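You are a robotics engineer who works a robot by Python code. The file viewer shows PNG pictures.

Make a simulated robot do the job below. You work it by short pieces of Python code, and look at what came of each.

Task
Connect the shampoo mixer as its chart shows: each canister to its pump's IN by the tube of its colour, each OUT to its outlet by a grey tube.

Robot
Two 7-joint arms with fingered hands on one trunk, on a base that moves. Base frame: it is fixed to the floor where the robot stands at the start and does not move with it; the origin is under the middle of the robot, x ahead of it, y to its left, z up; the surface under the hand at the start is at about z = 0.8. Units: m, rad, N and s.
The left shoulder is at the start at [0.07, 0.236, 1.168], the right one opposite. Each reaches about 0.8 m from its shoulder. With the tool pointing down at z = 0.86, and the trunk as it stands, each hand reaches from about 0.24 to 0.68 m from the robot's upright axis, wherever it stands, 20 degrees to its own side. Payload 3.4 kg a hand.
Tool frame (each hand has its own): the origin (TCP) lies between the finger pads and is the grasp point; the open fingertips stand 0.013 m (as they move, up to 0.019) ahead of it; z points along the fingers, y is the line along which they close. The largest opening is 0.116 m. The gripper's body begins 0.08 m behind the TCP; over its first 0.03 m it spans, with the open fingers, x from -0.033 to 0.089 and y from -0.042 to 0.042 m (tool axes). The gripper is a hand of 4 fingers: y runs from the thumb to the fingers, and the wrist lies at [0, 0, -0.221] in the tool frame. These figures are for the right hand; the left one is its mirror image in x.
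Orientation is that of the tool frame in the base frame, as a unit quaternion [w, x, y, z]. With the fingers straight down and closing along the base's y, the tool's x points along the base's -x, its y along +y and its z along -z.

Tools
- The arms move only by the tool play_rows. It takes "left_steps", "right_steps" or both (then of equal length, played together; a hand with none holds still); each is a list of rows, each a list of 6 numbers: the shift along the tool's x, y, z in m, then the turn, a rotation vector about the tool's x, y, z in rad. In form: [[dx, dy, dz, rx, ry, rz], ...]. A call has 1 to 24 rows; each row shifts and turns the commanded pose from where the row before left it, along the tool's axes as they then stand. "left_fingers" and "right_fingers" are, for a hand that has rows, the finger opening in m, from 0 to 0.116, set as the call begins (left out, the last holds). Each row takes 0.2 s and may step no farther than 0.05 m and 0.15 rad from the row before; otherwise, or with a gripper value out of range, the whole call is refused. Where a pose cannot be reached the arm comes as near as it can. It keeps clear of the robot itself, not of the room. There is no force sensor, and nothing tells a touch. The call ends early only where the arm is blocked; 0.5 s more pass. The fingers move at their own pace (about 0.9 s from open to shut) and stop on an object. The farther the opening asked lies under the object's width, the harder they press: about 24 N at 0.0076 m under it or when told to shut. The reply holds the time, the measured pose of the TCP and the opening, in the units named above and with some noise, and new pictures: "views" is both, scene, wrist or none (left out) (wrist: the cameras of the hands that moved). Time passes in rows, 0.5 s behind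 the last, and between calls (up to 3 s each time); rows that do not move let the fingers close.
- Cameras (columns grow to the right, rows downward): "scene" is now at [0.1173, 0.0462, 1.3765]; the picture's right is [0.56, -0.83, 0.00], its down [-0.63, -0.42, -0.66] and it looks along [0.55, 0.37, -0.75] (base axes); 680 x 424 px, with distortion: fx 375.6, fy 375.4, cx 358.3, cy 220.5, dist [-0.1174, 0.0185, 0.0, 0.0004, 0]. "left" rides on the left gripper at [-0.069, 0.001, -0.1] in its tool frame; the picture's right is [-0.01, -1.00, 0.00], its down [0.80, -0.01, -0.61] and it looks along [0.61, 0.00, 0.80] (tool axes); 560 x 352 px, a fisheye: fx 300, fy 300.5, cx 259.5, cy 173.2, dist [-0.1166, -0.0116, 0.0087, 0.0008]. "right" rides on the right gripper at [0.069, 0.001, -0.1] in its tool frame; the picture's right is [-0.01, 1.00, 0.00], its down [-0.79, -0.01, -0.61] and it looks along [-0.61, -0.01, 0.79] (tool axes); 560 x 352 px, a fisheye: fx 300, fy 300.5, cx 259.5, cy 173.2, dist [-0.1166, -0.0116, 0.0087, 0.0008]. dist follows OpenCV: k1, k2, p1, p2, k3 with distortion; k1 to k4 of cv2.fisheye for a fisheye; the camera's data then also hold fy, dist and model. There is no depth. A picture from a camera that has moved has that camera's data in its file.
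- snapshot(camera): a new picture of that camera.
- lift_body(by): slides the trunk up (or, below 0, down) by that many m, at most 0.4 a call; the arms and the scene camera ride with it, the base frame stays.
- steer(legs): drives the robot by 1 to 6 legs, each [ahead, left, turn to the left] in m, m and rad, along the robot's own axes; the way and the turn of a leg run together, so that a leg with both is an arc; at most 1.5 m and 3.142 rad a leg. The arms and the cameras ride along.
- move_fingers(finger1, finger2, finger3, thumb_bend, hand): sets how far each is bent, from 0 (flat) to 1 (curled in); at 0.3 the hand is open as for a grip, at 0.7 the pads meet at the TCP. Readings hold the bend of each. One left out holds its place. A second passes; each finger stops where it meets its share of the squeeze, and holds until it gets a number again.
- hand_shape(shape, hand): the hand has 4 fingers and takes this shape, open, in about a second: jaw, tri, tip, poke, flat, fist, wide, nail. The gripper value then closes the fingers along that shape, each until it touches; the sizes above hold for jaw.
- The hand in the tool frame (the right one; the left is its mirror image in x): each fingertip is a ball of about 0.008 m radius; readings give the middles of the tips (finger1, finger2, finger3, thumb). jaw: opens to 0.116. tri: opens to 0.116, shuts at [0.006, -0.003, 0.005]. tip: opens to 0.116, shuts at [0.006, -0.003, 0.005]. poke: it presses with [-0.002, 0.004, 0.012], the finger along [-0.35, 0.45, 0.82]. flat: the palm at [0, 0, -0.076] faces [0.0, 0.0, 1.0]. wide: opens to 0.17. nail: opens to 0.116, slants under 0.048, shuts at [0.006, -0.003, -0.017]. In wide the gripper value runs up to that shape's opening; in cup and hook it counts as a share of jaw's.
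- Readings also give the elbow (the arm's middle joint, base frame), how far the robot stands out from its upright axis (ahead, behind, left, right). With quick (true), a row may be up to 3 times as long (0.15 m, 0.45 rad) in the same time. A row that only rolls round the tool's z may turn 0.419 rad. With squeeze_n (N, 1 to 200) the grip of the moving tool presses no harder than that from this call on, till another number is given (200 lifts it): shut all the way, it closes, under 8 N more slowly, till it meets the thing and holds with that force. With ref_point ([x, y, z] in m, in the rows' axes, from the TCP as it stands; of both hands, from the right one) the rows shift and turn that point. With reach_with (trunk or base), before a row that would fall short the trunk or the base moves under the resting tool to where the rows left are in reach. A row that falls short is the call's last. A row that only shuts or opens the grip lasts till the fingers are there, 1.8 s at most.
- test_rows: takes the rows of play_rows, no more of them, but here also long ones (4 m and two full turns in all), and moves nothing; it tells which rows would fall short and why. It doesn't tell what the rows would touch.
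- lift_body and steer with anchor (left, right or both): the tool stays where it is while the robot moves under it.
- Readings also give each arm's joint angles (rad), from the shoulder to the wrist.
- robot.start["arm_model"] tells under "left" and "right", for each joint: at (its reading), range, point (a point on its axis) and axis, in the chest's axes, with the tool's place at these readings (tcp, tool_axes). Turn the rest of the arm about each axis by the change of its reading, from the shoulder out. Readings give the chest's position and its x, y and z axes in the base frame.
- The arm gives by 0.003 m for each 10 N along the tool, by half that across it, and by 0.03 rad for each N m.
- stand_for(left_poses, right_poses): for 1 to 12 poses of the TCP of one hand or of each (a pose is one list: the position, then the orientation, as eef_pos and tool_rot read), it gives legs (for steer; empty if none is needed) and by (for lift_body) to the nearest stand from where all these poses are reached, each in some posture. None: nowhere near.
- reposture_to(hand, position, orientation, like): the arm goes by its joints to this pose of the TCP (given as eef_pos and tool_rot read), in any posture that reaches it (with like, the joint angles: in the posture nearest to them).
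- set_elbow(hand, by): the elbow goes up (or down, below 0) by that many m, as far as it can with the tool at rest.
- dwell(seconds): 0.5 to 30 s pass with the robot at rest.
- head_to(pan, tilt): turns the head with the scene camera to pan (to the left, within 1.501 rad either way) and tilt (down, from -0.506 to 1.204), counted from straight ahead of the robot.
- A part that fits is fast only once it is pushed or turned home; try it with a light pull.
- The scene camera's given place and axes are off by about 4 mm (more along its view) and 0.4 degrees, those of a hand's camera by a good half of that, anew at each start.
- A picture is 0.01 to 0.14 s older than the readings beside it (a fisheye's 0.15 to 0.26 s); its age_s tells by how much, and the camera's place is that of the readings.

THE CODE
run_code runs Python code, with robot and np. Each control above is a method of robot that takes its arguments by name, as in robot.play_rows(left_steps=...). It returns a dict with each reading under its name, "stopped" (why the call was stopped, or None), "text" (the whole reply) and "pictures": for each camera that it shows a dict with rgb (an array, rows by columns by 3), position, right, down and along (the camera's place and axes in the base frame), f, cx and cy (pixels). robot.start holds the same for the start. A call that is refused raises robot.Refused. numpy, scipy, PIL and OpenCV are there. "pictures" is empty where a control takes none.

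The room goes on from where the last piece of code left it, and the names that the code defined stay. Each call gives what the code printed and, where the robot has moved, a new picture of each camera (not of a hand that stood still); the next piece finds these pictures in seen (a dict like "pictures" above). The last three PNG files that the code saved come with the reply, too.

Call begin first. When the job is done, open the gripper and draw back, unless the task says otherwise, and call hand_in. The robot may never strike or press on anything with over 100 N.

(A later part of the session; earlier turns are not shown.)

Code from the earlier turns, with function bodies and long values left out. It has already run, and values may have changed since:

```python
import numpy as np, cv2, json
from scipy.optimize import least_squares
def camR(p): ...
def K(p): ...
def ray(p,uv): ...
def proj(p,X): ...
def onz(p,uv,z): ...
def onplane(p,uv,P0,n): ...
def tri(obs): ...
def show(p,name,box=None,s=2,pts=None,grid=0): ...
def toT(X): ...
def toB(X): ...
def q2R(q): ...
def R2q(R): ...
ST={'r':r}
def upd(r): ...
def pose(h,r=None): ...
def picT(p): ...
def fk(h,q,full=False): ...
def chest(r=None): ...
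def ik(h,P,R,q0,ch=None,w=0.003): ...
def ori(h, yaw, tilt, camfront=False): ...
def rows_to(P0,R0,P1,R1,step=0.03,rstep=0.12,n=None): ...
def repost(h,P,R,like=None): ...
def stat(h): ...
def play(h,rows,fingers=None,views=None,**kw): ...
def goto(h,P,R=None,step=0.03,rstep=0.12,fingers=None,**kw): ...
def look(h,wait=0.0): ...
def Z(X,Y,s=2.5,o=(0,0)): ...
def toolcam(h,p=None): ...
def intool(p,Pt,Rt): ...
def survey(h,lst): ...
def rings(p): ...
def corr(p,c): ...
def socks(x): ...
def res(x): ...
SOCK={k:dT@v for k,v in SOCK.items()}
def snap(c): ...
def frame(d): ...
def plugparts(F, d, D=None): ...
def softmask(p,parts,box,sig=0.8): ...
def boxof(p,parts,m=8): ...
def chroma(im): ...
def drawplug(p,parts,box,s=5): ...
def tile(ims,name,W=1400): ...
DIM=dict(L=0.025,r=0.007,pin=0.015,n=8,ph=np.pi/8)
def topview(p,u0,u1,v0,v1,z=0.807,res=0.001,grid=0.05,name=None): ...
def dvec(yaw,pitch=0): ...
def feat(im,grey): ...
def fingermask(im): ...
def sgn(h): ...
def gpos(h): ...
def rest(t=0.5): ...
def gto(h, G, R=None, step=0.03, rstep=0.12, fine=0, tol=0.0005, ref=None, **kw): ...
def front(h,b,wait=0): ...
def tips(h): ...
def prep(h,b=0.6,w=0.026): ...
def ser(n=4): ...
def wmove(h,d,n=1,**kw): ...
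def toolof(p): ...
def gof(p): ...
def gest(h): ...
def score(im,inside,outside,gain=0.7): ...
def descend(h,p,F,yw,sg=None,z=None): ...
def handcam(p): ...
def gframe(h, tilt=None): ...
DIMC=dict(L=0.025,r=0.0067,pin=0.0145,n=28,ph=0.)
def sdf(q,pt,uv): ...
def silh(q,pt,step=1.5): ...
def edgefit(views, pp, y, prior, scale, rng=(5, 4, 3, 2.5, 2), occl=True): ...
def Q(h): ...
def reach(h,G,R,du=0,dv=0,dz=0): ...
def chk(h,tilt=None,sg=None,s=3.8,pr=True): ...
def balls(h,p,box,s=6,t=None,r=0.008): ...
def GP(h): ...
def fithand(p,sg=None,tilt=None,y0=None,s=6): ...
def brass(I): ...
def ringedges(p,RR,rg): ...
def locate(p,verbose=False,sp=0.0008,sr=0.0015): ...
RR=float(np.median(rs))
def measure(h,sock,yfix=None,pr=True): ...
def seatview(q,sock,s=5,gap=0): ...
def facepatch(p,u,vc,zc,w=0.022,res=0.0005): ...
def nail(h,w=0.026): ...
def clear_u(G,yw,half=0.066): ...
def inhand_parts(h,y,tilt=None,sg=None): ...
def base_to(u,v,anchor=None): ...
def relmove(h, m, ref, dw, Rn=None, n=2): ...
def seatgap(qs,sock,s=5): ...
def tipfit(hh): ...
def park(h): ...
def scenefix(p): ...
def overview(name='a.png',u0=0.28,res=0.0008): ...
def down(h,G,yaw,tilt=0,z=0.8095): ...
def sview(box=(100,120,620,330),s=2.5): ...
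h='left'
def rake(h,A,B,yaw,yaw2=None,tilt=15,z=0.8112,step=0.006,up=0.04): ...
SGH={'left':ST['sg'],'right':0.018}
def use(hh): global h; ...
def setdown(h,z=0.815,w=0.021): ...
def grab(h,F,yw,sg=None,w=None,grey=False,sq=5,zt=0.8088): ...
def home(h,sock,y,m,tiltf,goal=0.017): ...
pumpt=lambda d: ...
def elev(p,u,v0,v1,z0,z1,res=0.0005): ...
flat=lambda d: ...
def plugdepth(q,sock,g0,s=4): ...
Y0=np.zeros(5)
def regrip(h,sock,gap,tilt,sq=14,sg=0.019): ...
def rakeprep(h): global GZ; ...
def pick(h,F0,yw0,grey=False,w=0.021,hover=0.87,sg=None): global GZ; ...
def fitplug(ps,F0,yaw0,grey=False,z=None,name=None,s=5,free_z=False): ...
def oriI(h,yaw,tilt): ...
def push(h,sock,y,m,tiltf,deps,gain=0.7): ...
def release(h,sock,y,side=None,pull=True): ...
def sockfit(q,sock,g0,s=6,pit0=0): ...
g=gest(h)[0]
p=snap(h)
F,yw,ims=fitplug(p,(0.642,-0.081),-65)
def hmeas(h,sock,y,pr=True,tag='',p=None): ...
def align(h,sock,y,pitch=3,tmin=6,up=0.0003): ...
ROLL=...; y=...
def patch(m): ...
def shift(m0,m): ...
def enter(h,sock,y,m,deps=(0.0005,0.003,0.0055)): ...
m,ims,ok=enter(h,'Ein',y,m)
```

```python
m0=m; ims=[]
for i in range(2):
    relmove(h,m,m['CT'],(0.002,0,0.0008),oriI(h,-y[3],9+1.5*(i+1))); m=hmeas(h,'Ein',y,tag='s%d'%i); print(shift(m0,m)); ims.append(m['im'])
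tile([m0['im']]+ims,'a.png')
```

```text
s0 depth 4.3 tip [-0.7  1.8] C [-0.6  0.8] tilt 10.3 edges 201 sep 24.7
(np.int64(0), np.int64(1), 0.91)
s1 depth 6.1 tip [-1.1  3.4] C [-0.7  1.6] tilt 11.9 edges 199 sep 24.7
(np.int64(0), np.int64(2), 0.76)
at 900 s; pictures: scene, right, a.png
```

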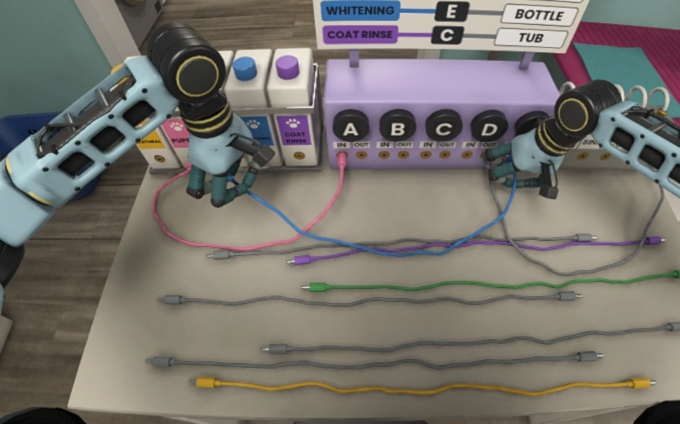

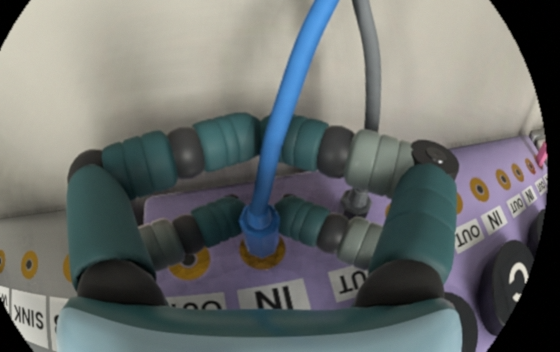

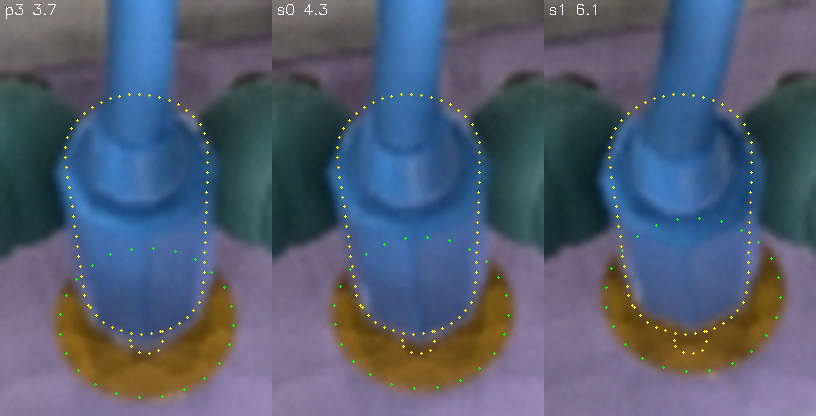

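```python
import inspect
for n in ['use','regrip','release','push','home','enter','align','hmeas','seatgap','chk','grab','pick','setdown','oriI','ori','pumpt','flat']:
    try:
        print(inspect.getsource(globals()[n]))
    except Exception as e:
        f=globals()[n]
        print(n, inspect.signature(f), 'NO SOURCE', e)
print(h, ROLL, ST, SGH)
stat('right'); stat('left')
```

```text
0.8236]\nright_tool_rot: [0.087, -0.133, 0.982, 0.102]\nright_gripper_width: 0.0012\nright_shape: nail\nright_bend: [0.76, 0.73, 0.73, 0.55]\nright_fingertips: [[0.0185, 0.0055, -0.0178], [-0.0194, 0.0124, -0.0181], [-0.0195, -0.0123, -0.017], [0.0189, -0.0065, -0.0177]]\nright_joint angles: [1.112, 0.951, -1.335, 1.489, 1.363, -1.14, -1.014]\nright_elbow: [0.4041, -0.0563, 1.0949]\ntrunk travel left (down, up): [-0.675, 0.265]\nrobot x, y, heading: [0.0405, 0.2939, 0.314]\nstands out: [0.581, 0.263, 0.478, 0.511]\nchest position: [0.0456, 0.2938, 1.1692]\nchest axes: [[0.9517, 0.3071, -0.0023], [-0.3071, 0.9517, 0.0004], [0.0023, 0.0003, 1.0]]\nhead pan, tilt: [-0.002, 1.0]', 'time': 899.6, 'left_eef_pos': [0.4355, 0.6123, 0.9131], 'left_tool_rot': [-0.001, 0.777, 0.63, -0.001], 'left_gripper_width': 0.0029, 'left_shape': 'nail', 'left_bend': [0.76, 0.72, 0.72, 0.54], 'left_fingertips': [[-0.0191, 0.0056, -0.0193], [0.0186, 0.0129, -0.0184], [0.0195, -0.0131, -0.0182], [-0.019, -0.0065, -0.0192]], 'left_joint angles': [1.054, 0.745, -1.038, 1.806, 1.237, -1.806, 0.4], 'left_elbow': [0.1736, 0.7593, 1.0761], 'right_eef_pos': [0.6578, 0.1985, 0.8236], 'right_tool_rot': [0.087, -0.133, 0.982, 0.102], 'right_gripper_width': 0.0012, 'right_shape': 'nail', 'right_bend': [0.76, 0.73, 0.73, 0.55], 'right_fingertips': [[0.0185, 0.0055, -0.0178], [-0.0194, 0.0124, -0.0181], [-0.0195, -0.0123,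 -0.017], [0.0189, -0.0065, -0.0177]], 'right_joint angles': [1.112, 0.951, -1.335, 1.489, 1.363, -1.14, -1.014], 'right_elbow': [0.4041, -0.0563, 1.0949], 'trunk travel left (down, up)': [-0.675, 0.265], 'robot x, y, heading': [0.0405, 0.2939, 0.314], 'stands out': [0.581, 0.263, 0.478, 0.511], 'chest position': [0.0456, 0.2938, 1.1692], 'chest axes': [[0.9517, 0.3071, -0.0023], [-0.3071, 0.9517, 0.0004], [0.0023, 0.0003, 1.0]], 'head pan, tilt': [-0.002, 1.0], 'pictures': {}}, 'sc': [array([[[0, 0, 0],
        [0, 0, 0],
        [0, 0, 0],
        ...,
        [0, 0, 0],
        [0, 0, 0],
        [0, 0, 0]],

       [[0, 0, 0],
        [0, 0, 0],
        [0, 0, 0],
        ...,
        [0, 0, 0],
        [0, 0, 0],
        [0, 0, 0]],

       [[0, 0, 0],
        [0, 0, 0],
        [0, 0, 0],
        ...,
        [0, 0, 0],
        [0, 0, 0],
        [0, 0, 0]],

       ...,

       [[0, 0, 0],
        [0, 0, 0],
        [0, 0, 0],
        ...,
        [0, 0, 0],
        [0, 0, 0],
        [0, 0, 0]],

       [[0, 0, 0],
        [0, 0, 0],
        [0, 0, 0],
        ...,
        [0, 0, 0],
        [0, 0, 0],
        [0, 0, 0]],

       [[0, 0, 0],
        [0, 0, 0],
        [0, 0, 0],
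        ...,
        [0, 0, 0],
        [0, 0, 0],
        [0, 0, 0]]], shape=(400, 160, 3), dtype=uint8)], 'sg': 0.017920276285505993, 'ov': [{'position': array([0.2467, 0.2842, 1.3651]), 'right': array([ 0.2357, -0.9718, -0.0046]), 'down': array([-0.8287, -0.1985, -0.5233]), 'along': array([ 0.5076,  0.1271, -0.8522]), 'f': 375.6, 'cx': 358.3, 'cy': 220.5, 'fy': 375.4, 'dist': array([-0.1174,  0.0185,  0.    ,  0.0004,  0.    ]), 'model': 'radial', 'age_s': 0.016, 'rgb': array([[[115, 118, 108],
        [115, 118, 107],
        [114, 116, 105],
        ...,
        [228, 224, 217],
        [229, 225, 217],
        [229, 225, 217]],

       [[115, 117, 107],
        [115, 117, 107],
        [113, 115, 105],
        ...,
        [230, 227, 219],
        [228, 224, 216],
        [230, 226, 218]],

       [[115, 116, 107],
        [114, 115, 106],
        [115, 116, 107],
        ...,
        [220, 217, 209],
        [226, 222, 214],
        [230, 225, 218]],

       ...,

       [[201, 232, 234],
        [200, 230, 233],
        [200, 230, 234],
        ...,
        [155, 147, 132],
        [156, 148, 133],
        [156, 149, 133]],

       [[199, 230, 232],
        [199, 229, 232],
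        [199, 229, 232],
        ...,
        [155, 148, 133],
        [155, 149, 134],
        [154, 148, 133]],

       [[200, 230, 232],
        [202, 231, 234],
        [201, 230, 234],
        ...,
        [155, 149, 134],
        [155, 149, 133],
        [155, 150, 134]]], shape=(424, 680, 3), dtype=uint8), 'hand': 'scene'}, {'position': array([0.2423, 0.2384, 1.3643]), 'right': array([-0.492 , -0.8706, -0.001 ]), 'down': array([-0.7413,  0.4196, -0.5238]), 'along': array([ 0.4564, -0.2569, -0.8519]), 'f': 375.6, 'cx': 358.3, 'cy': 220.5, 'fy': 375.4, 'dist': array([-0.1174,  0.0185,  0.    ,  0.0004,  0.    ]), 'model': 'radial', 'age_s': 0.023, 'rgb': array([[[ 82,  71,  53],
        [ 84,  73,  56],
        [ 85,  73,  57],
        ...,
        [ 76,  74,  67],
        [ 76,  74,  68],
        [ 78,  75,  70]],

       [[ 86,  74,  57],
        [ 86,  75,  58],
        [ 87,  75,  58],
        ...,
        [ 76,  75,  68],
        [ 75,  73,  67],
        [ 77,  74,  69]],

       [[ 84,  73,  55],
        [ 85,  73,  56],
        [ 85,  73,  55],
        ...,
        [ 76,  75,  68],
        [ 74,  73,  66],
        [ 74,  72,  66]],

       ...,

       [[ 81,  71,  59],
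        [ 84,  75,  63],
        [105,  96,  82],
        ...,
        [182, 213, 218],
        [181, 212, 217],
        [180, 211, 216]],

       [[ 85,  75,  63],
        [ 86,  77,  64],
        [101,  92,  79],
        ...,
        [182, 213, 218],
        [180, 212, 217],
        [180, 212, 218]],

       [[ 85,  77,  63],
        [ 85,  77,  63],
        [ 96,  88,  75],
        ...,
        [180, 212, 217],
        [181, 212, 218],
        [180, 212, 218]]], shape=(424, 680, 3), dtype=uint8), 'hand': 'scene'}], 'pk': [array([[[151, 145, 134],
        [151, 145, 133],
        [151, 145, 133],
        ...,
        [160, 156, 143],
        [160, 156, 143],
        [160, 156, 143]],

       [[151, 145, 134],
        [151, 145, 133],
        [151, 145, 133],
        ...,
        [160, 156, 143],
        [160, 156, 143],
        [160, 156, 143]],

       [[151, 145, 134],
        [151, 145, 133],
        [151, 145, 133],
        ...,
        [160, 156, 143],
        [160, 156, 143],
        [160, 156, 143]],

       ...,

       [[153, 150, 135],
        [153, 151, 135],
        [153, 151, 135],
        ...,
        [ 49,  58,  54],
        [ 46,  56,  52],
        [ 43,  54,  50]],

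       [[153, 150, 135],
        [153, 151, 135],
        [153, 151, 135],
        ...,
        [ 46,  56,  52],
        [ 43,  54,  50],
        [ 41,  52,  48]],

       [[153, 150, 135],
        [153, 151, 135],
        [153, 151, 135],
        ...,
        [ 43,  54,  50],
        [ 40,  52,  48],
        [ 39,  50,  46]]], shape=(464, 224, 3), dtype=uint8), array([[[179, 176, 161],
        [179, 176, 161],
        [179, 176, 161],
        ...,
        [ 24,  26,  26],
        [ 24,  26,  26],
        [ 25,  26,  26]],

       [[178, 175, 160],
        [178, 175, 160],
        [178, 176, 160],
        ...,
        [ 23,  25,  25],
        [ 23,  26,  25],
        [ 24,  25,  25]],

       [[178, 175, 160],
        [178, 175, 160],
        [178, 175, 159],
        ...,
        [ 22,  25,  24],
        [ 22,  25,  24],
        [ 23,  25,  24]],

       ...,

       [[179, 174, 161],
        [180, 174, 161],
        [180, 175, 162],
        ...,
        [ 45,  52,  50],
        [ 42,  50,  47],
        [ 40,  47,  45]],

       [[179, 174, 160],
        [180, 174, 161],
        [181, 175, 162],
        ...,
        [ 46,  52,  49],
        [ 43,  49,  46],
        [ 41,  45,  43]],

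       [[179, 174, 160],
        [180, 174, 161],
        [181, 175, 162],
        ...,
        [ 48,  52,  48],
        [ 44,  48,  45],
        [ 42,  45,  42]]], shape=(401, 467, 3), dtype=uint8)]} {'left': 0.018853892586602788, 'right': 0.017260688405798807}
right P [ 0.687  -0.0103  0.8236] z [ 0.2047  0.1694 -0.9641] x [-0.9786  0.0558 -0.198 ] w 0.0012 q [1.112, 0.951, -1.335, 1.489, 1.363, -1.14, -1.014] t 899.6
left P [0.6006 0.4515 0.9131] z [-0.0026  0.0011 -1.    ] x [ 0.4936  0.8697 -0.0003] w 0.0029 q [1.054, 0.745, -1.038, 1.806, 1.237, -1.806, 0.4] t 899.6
at 900 s; pictures: none, as the robot has not moved
```

```python
m=hmeas(h,'Ein',y,tag='now')
p=m['p']
show(p,'a.png',(130,60,400,300),4)
ps=snap('scene'); show(ps,'b.png',None,2)
tile([m['im']],'c.png')
print(y, tips(h))
```

```text
now depth 6.0 tip [-1.1  3.4] C [-0.8  1.6] tilt 11.9 edges 201 sep 24.7
[-0.0003 -0.0003  0.003   1.1284 -8.6607] [[ 0.0185  0.0055 -0.0178]
 [-0.0194  0.0124 -0.0181]
 [-0.0195 -0.0123 -0.017 ]
 [ 0.0189 -0.0065 -0.0177]]
at 900 s; pictures: a.png, b.png, c.png
```

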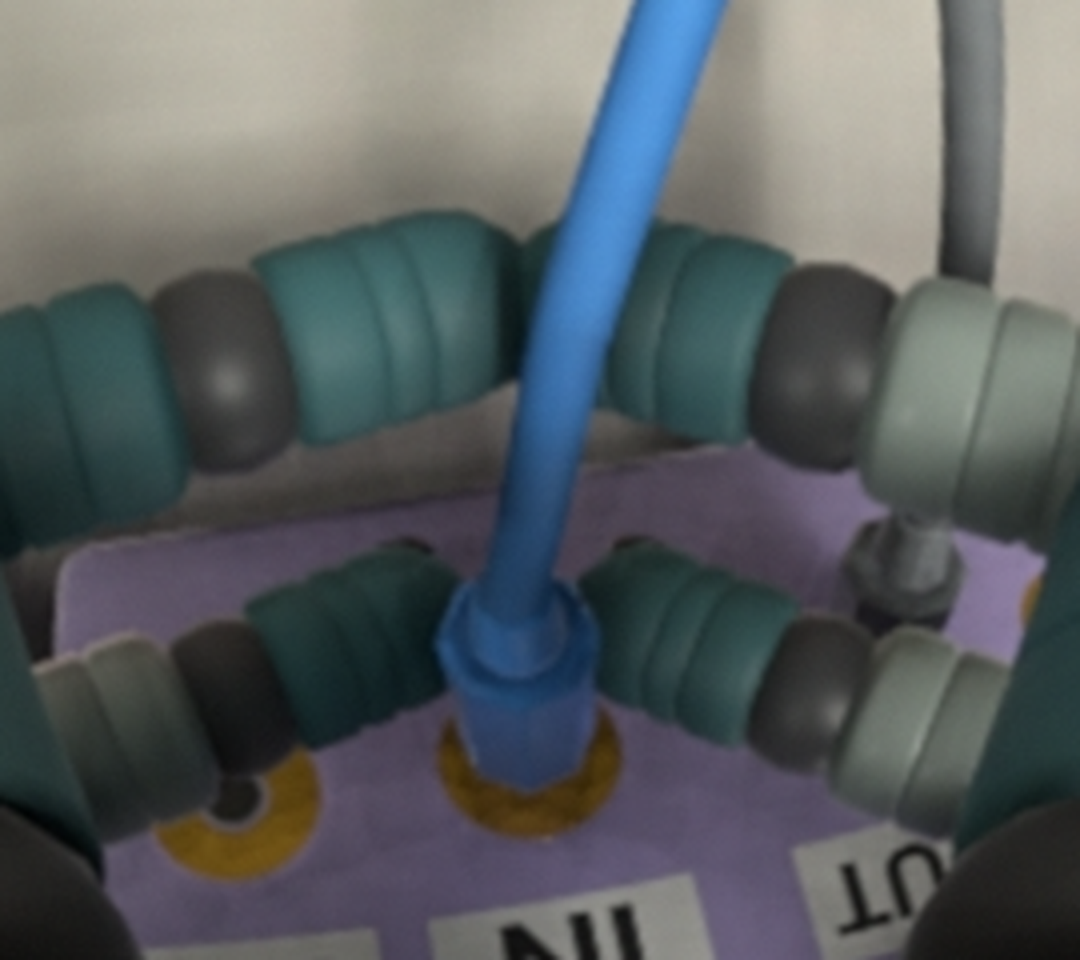

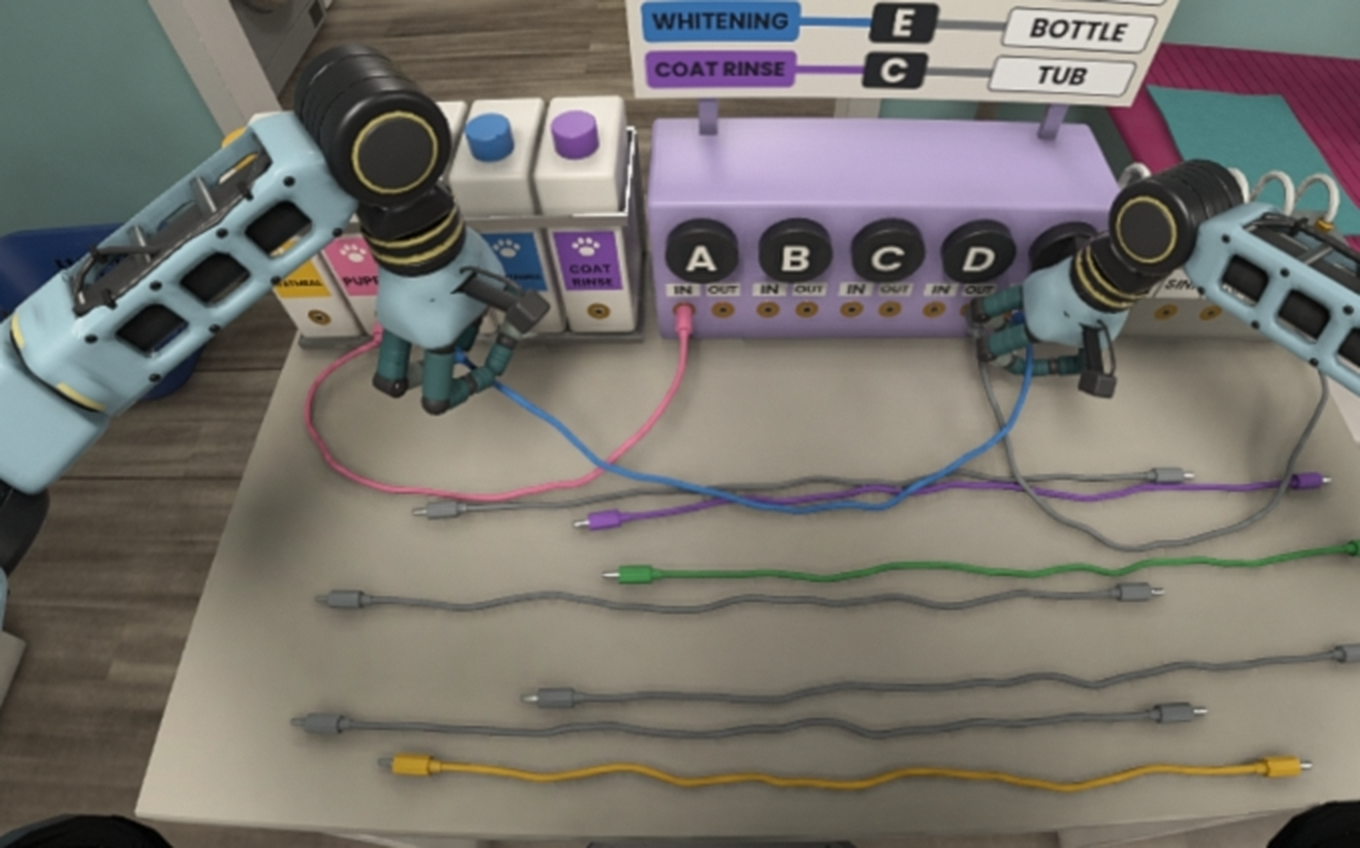

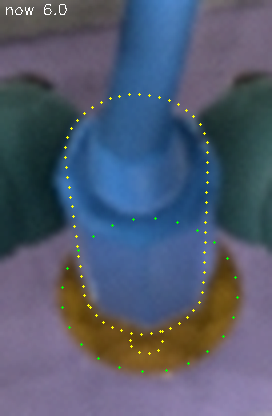

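```python
print(DIMC,DIM,RR)
qs=[locate(snap(h)) for i in range(2)]
for ph in (0,np.pi/8):
    D=dict(DIMC); D['ph']=DIMC['ph']+ph
    pp=lambda z: plugparts(SOCK['Ein']+z[:3],dvec(z[3],z[4]),D)
    for g0 in (0.004,0.010,0.015):
        z,E=edgefit([(q,q['rgb']) for q in qs],pp,[-g0,0,0.002,0,-10],lambda z:[(z[0]+g0)/0.02,z[3]/20,(z[4]+10)/20],[.001,.001,.001,2,2],rng=(4,3,2,2))
        print(round(ph,2),g0,np.round(z[:3]*1000,1),np.round(z[3:],1),[len(e) for e in E])
q=qs[0]; parts=pp(z); box=boxof(q,parts[:2],18); a=drawplug(q,parts,box,9)
for x_ in E[0]: cv2.circle(a,tuple(int(v) for v in (x_-box[:2]+.5)*9),2,(255,0,0),-1)
b=np.clip(show(q,None,box,9).astype(float)*2,0,255).astype(np.uint8)
tile([a,b],'a.png')
```

```text
{'L': 0.025, 'r': 0.0067, 'pin': 0.0145, 'n': 28, 'ph': 0.0} {'L': 0.025, 'r': 0.007, 'pin': 0.015, 'n': 8, 'ph': 0.39269908169872414} 0.010345633259623909
0 0.004 [-18.1  -0.9   5.6] [  1.6 -16.5] [58, 63]
0 0.01 [-19.3  -1.    6.1] [  1.6 -13. ] [55, 57]
0 0.015 [-18.8  -1.    6. ] [ 2.  -9.8] [53, 52]
0.39 0.004 [-15.   -0.7   4.2] [  2.7 -18.9] [57, 58]
0.39 0.01 [-17.6  -0.9   5.4] [  1.9 -15.6] [53, 57]
0.39 0.015 [-19.2  -1.    6.2] [  2.1 -10.2] [48, 52]
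at 900 s; pictures: a.png
```

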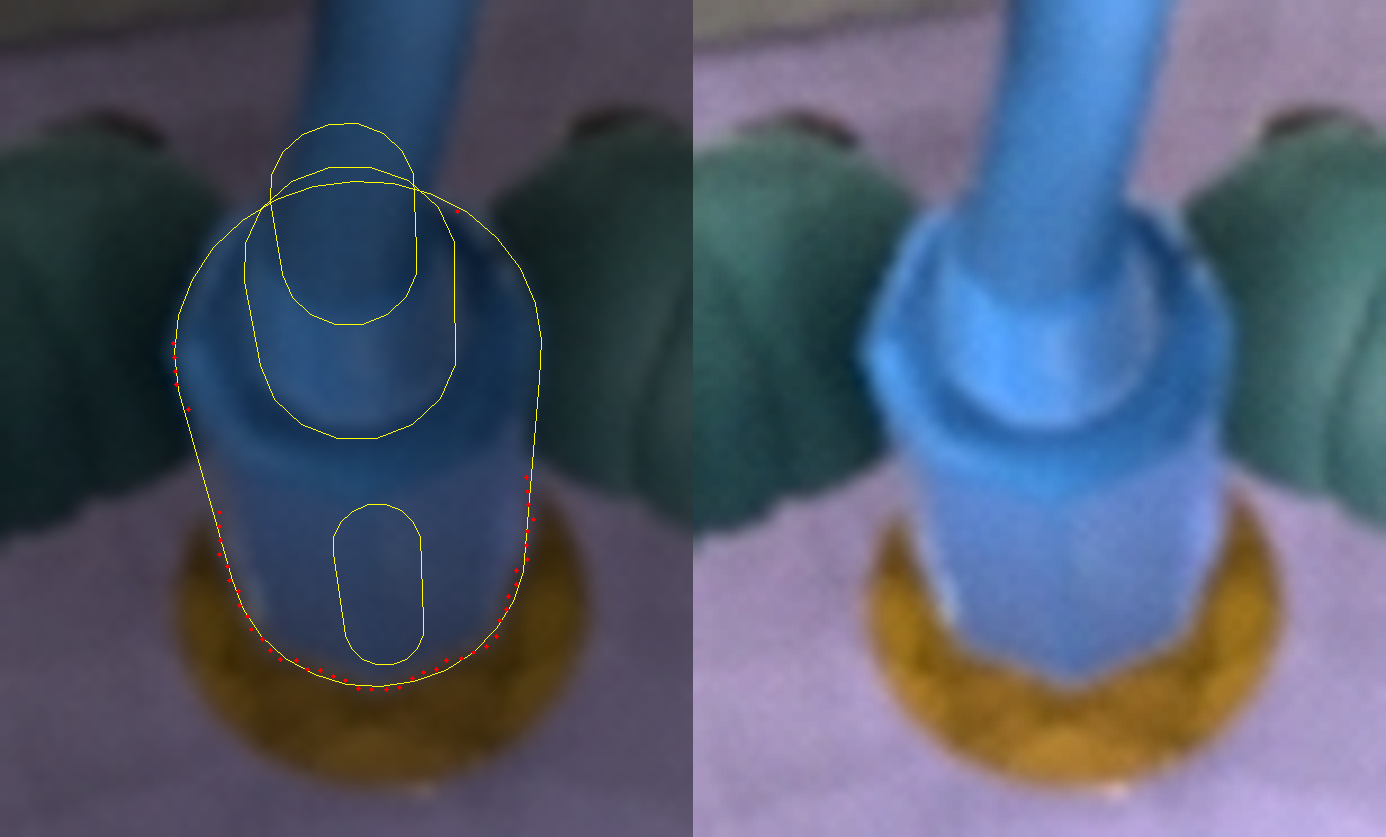

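```python
def crop(p,s=5,hw=34,up=42,dn=62,g=1.6):
    hh=p['hand']; c=proj(handcam(p),GP(hh))[0]; box=(int(c[0])-hw,int(c[1])-up,int(c[0])+hw,int(c[1])+dn)
    a=np.clip(show(p,None,box,s).astype(float)*g,0,255).astype(np.uint8)
    cv2.drawMarker(a,(int((c[0]-box[0]+.5)*s),int((c[1]-box[1]+.5)*s)),(255,0,0),cv2.MARKER_CROSS,9,1); return a
ims=[crop(snap('left'),4)]
m0=hmeas(h,'Ein',y,tag='0'); ims.append(crop(m0['p'],4))
for dw in ((0,0,-0.002),(0,0.002,0),(0,-0.002,0)):
    wmove(h,dw,2); rest(); m=hmeas(h,'Ein',y,tag=str(dw)); ims.append(crop(m['p'],4)); print(shift(m0,m))
tile(ims,'a.png')
```

```text
0 depth 6.1 tip [-1.1  3.4] C [-0.8  1.6] tilt 11.9 edges 200 sep 24.7
(0, 0, -0.002) depth 6.4 tip [-1.3  1.8] C [-1.  -0.1] tilt 12.0 edges 203 sep 23.5
(np.int64(0), np.int64(0), 0.95)
(0, 0.002, 0) depth 6.7 tip [-0.4  2. ] C [-0.   0.1] tilt 12.0 edges 208 sep 23.5
(np.int64(1), np.int64(-1), 0.94)
(0, -0.002, 0) depth 7.0 tip [-1.5  2.1] C [-1.2  0.3] tilt 12.0 edges 204 sep 23.5
(np.int64(0), np.int64(0), 0.94)
at 903 s; pictures: scene, a.png
```

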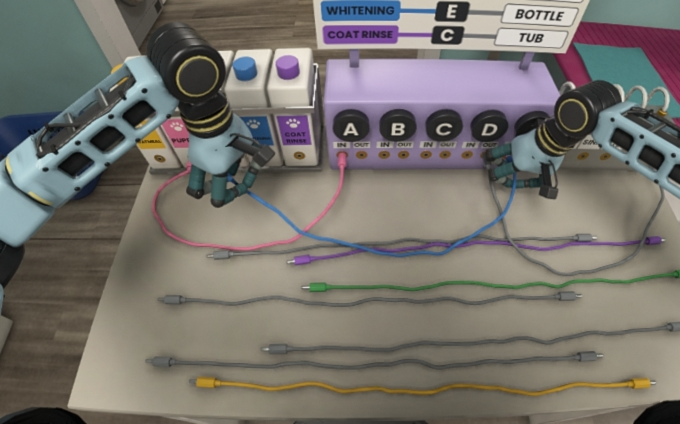

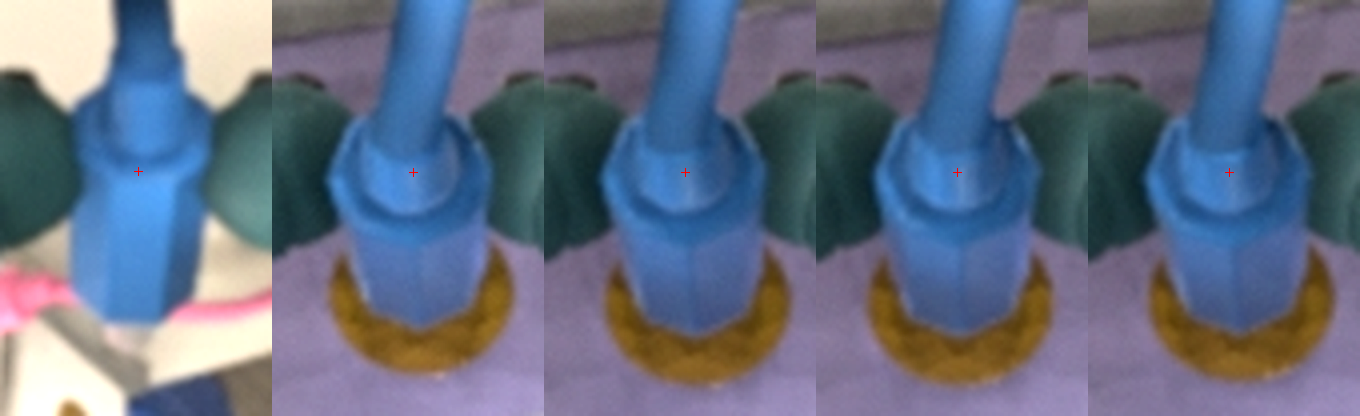

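```python
ims=[]; m0=m
for i in range(2):
    relmove(h,m,m['CT'],(0.002,0.0003 if i==0 else 0,0.0007 if i==0 else 0)); m=hmeas(h,'Ein',y,tag='p%d'%i); ims.append(crop(m['p'],5)); print(shift(m0,m))
tile([crop(m0['p'],5)]+ims,'a.png')
```

```text
p0 depth 8.2 tip [-1.2  2. ] C [-0.9  0.2] tilt 11.9 edges 209 sep 23.5
(np.int64(0), np.int64(0), 0.97)
p1 depth 10.0 tip [-0.8  2.2] C [-0.5  0.4] tilt 11.9 edges 205 sep 24.2
(np.int64(0), np.int64(-1), 0.91)
at 906 s; pictures: scene, a.png
```

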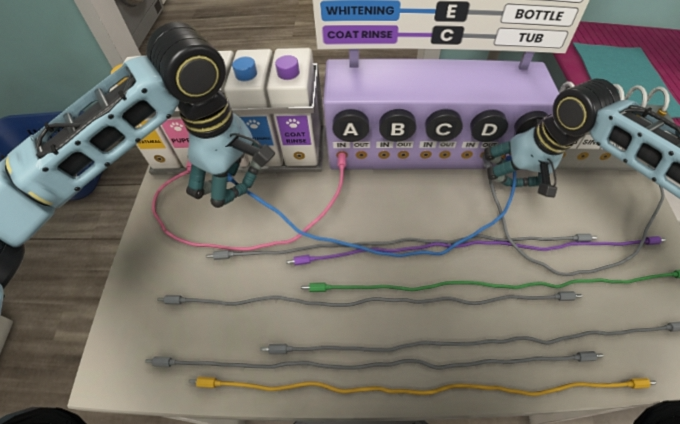

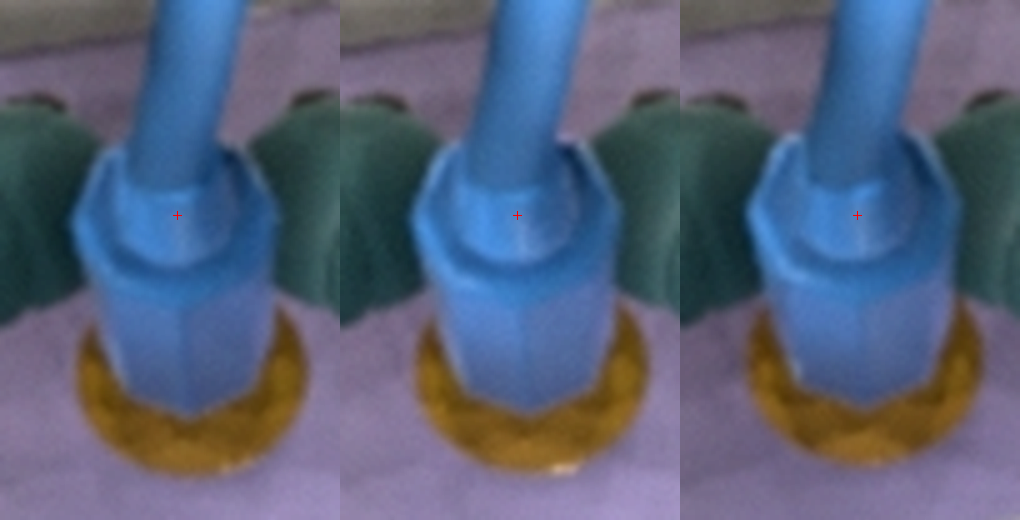

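```python
play(h,[[0]*6],fingers=0.016); rest(0.7)
p1=snap(h); print(tips(h).tolist())
wmove(h,(-0.004,0,0.003),2); rest()
m=hmeas(h,'Ein',Y0,tag='open'); 
yy,ims=seatgap([m['q']],'Ein')
tile([crop(p1,5),crop(m['p'],5)]+ims,'a.png'); print(Y0)
```

```text
[[0.0185, 0.0173, -0.0168], [-0.0186, 0.016, -0.0172], [-0.0187, -0.0158, -0.0179], [0.0192, -0.016, -0.0168]]
open depth 7.6 tip [-1.1  7.1] C [0.7 0.7] tilt 11.8 edges 185 sep 31.8
Ein gap mm 6.6 yaw,pitch [ 0.9 -2.9] edges [55]
[0. 0. 0. 0. 0.]
at 909 s; pictures: scene, right, a.png
```

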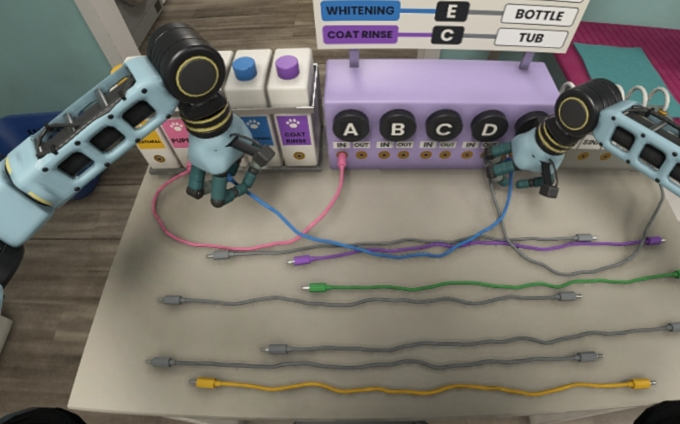

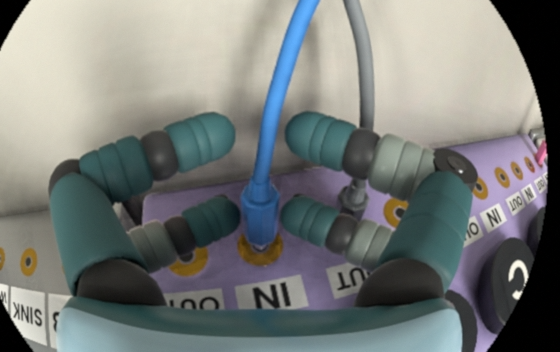

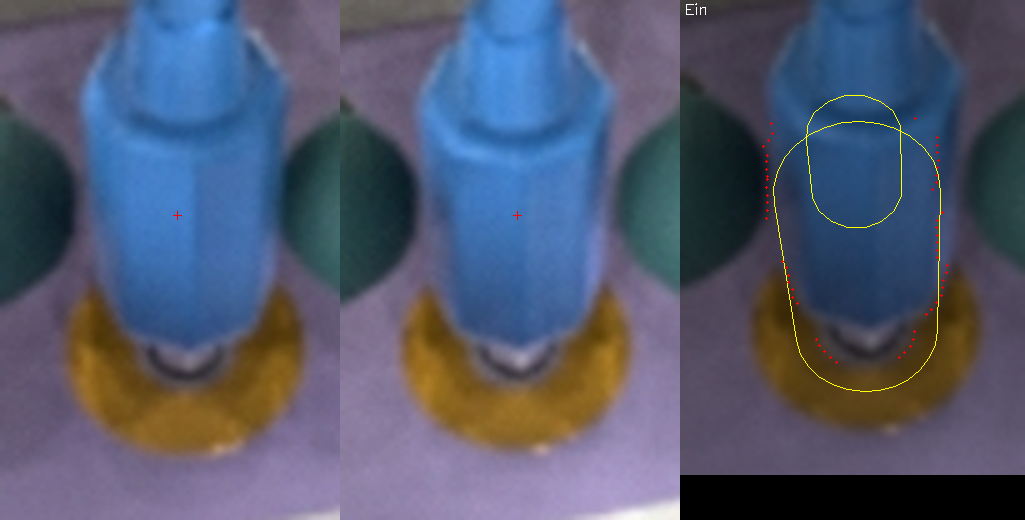

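```python
def hang(qs,sock,g0=0.011,p0=10,s=6,oct_=None):
    D=DIMC if oct_ is None else dict(L=0.025,r=0.007,pin=0.0145,n=8,ph=oct_)
    pp=lambda z: plugparts(SOCK[sock]+[0,z[3],z[4]]-dvec(z[1],z[2])*z[0],dvec(z[1],z[2]),D)
    z,E=edgefit([(q,q['rgb']) for q in qs],pp,[g0,0,p0,0,0],lambda z:[(z[0]-g0)/0.01,z[1]/10,(z[2]-p0)/15,z[3]/0.0004,z[4]/0.0004],[.001,2,2,.001,.001],rng=(5,4,3,2,2))
    ims=[]
    for q,e in zip(qs,E):
        parts=pp(z); box=boxof(q,parts,14); a=drawplug(q,parts,box,s)
        for x_ in e: cv2.circle(a,tuple(int(v) for v in (x_-box[:2]+.5)*s),1,(255,0,0),-1)
        ims.append(a)
    print(sock,'gap %.1f yaw %.1f pitch %.1f'%(z[0]*1000,z[1],z[2]),np.round(z[3:]*1000,1),[len(e) for e in E]); return z,ims
q=locate(snap(h)); ims=[]
for g0,p0 in ((0.009,15),(0.012,8)):
    z,im=hang([q],'Ein',g0,p0,oct_=0.0); ims+=im
tile(ims,'a.png')
```

```text
Ein gap 12.3 yaw 1.5 pitch -0.1 [0.8 0.5] [63]
Ein gap 21.0 yaw 0.2 pitch -6.2 [0.1 1.7] [71]
at 909 s; pictures: a.png
```

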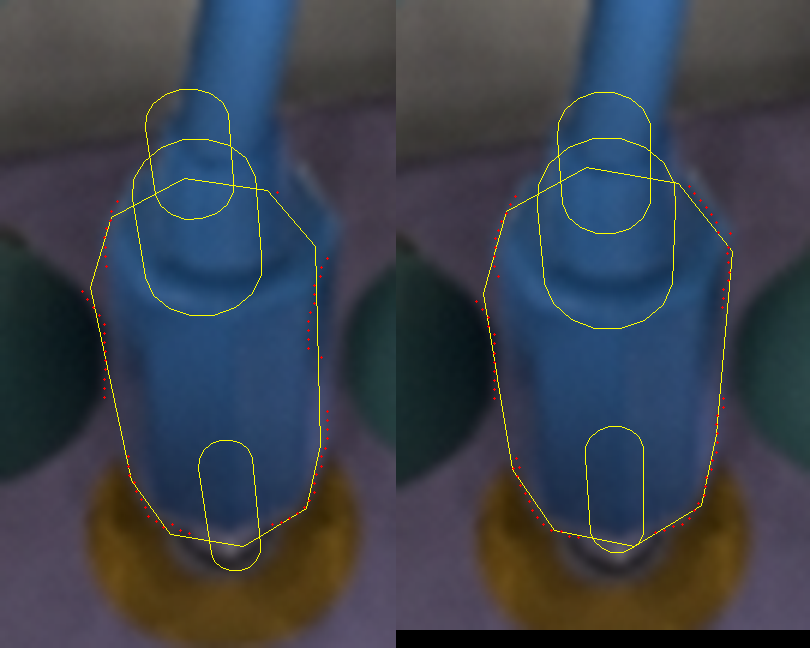

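```python
def uncrop(p,xy,s=5,hw=34,up=42,x0=0):
    c=proj(handcam(p),GP(p['hand']))[0]; return (np.array(xy,float)-[x0,0])/s-.5+[int(c[0])-hw,int(c[1])-up]
pts=uncrop(m['p'],[(522,165),(517,347),(420,100),(610,92),(458,335),(578,330),(445,148),(590,140)],x0=340)
def mod(z):
    d,a,b=frame(dvec(z[1],z[2])); F=SOCK['Ein']+[0,z[3],z[4]]-d*z[0]; Rr=F-d*0.0245; F=F-d*0.0005
    v=lambda ang: 0.007*(np.cos(np.radians(ang+z[5]))*b+np.sin(np.radians(ang+z[5]))*a)
    return np.array([Rr+v(0),F+v(0),Rr+v(-90),Rr+v(90),F+v(-45),F+v(45),Rr+v(-45),Rr+v(45)])
s_=least_squares(lambda z: np.r_[(proj(m['q'],mod(z))-pts).ravel(),z[3]/0.0003,z[4]/0.0003],[0.01,0,10,0,0,0],x_scale=[.001,2,2,.001,.001,5])
print(np.round(s_.x*[1000,1,1,1000,1000,1],1),np.round(s_.fun,1))
```

```text
[10.  -3.   7.1 -0.1  0.1 -7.5] [-0.4  0.   0.5  0.2  0.8  0.1 -0.9  0.3  0.6 -0.8 -0.6 -0.7  1.4 -0.2 -1.1  0.4 -0.3  0.4]
at 909 s; pictures: none, as the robot has not moved
```

```python
ST['sg']=0.019
tgt=np.array([-0.029,0.0013,-0.0033])
for i in range(3):
    m=hmeas(h,'Ein',Y0,pr=False); e=tgt-m['C']; print(np.round(m['C']*1000,1))
    if np.linalg.norm(e)<0.0007: break
    relmove(h,m,m['CT'],e,oriI(h,0,9) if i==0 else None)
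ims=[crop(m['p'],5)]
play(h,[[0]*6],fingers=0.0,squeeze_n=6); rest(0.7); m=hmeas(h,'Ein',Y0,tag='grip'); ims.append(crop(m['p'],5)); print(tips(h).tolist())
tile(ims,'a.png')
```

```text
[-24.8   0.9   0.7]
[-28.5   1.4  -2.7]
[-28.2   1.   -3.5]
grip depth 4.1 tip [0.7 1.8] C [ 1.9 -3.3] tilt 9.1 edges 211 sep 26.6
[[0.0187, 0.0102, -0.0154], [-0.0193, 0.0133, -0.0172], [-0.0192, -0.0133, -0.0164], [0.0193, -0.0082, -0.0174]]
at 914 s; pictures: scene, right, a.png
```

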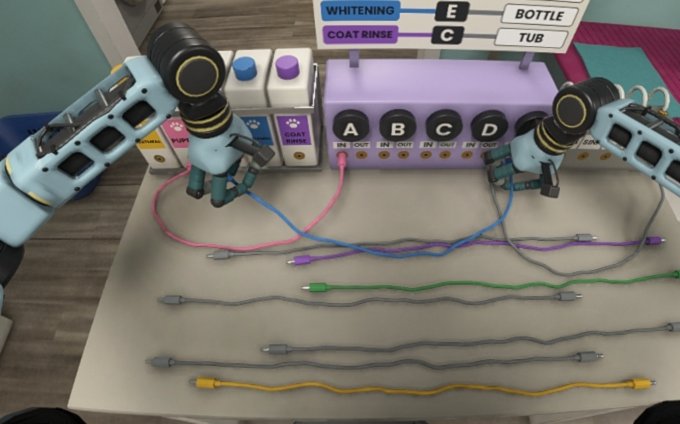

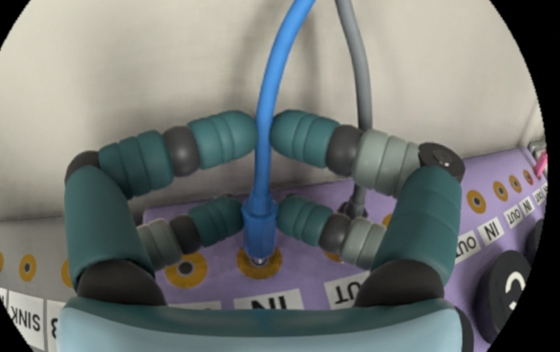

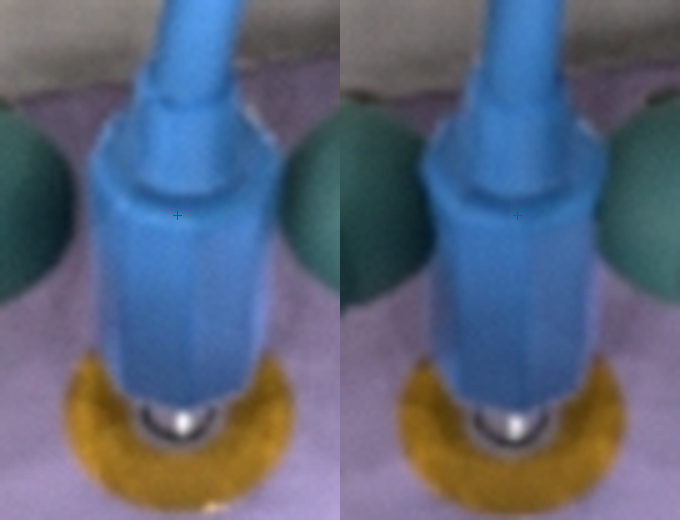

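```python
ims=[]
relmove(h,m,m['CT'],(0.0,-0.0015,0.003)); m=hmeas(h,'Ein',Y0,tag='lev'); ims.append(m['im'])
play(h,[[0]*6],fingers=0.0,squeeze_n=12); rest(0.5); m=hmeas(h,'Ein',Y0,tag='sq'); ims.append(m['im']); m['c0']=0; m0=m
for d in (0.007,0.0095):
    m,im=push(h,'Ein',Y0,m,lambda d:max(9,pumpt(d)),(d,)); ims+=im; print(shift(m0,m))
tile(ims,'a.png')
```

```text
lev depth 3.9 tip [0.1 4.7] C [ 1.2 -0.4] tilt 9.1 edges 206 sep 26.6
sq depth 4.0 tip [0.1 4.7] C [ 1.2 -0.5] tilt 9.1 edges 204 sep 25.5
p7 depth 6.5 tip [-1.   4.5] C [-0.2 -0.6] tilt 8.8 edges 200 sep 25.8
(np.int64(0), np.int64(0), 0.93)
p10 depth 8.5 tip [-1.2  6.8] C [-0.1  0.1] tilt 11.7 edges 203 sep 25.8
(np.int64(0), np.int64(1), 0.9)
at 919 s; pictures: scene, right, a.png
```

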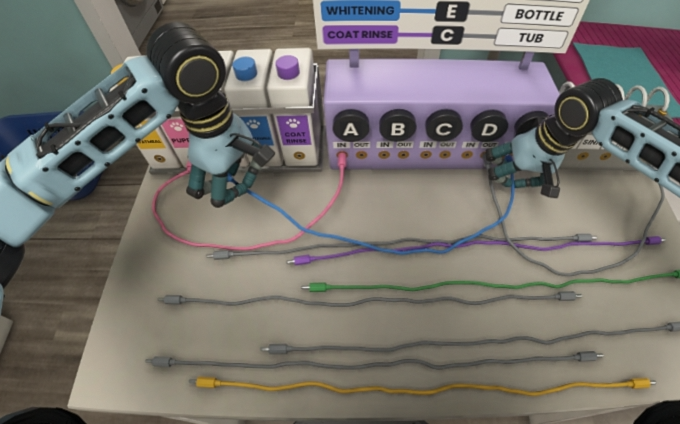

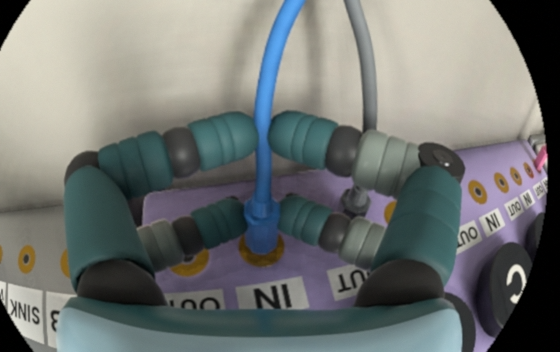

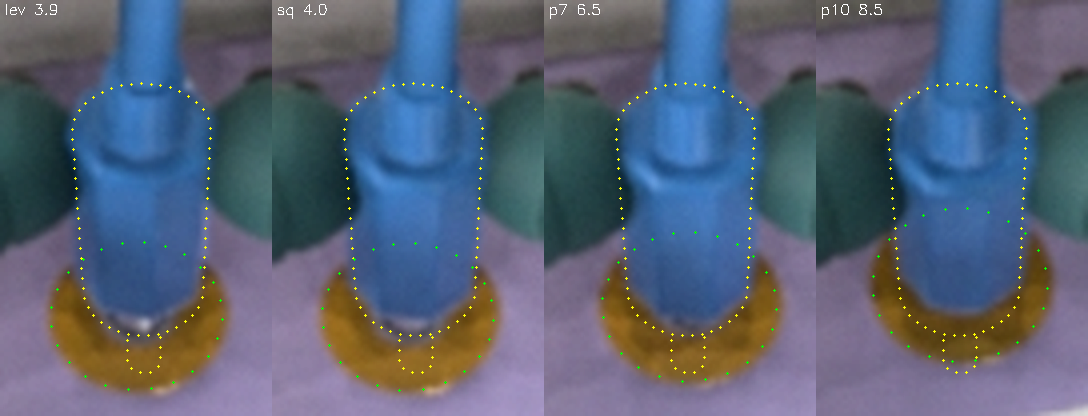

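```python
m,ims=home(h,'Ein',Y0,m,pumpt); tile(ims,'a.png')
```

```text
p12 depth 10.3 tip [-1.9  8.2] C [-0.4  0.1] tilt 14.1 edges 199 sep 25.8
p14 depth 15.4 tip [-2.   8.9] C [-0.4 -0.7] tilt 17.0 edges 191 sep 25.8
p17 depth 15.9 tip [-2.1 10.9] C [-0.2 -0.2] tilt 19.6 edges 191 sep 25.8
p18 depth 16.5 tip [-2.1 11.3] C [-0.2 -0. ] tilt 20.1 edges 190 sep 25.8
p18 depth 17.4 tip [-2.1 11.9] C [-0.1  0.5] tilt 20.2 edges 183 sep 25.8
at 926 s; pictures: scene, right, a.png
```

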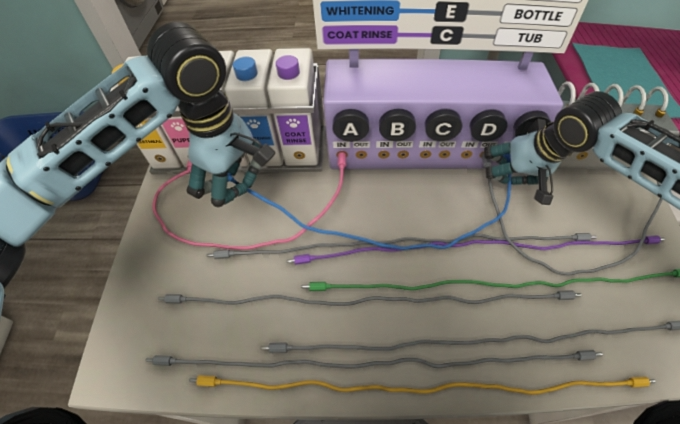

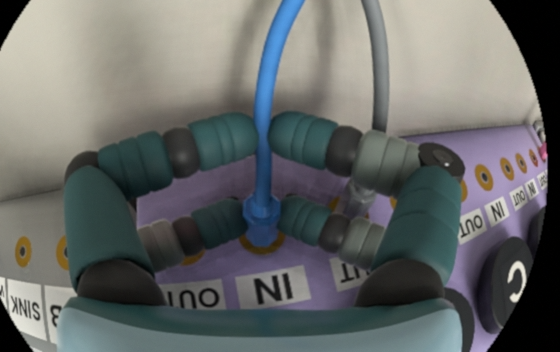

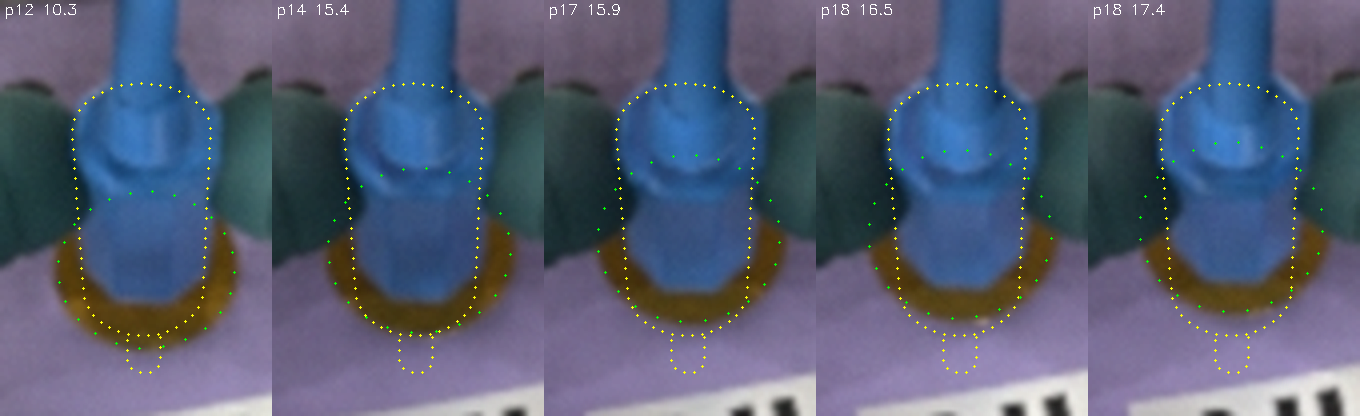

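```python
play(h,[[0]*6],fingers=0.0,squeeze_n=5)
yy,ims=release(h,'Ein',Y0); tile(ims,'a.png')
```

```text
pull: hand came back 1.1 of 5 mm
Ein gap mm -0.5 yaw,pitch [0.5 1.3] edges [62, 56]
at 936 s; pictures: scene, right, a.png
```

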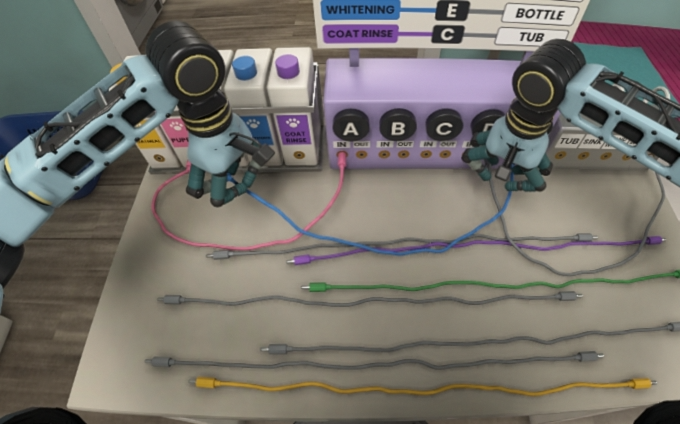

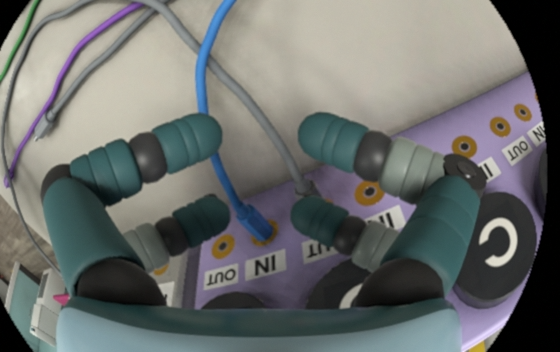

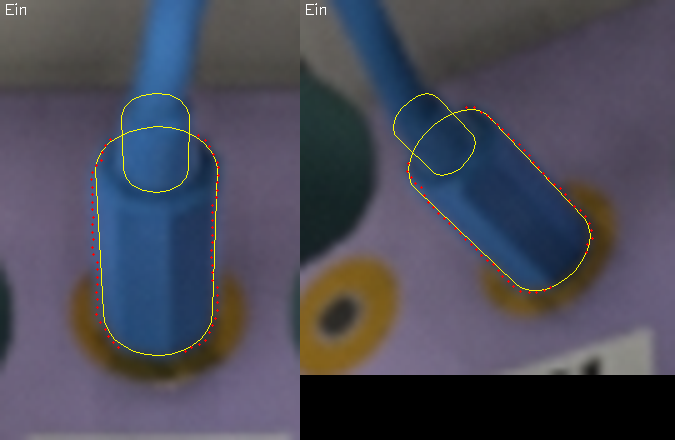

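```python
gto('right',(0.60,0.0,0.95),None)
use('left'); ROLL=0
S=SOCK['White']
gto(h,(0.635,S[1],0.875),ori(h,25,3),step=0.015,rstep=0.08); gto(h,(0.655,S[1],0.852),ori(h,0,6),step=0.015,rstep=0.08); rest()
p,y,tipT,d,im=chk(h,0); tile([im,crop(p,4)],'a.png')
```

```text
t 942.4 plug [-0.2  0.3 -0.4] [-0.2 -2.7] sep 26.0 tipz [-18.4 -18.2] tipy [ 12.9 -13.1]
at 942 s; pictures: scene, right, left, a.png
```

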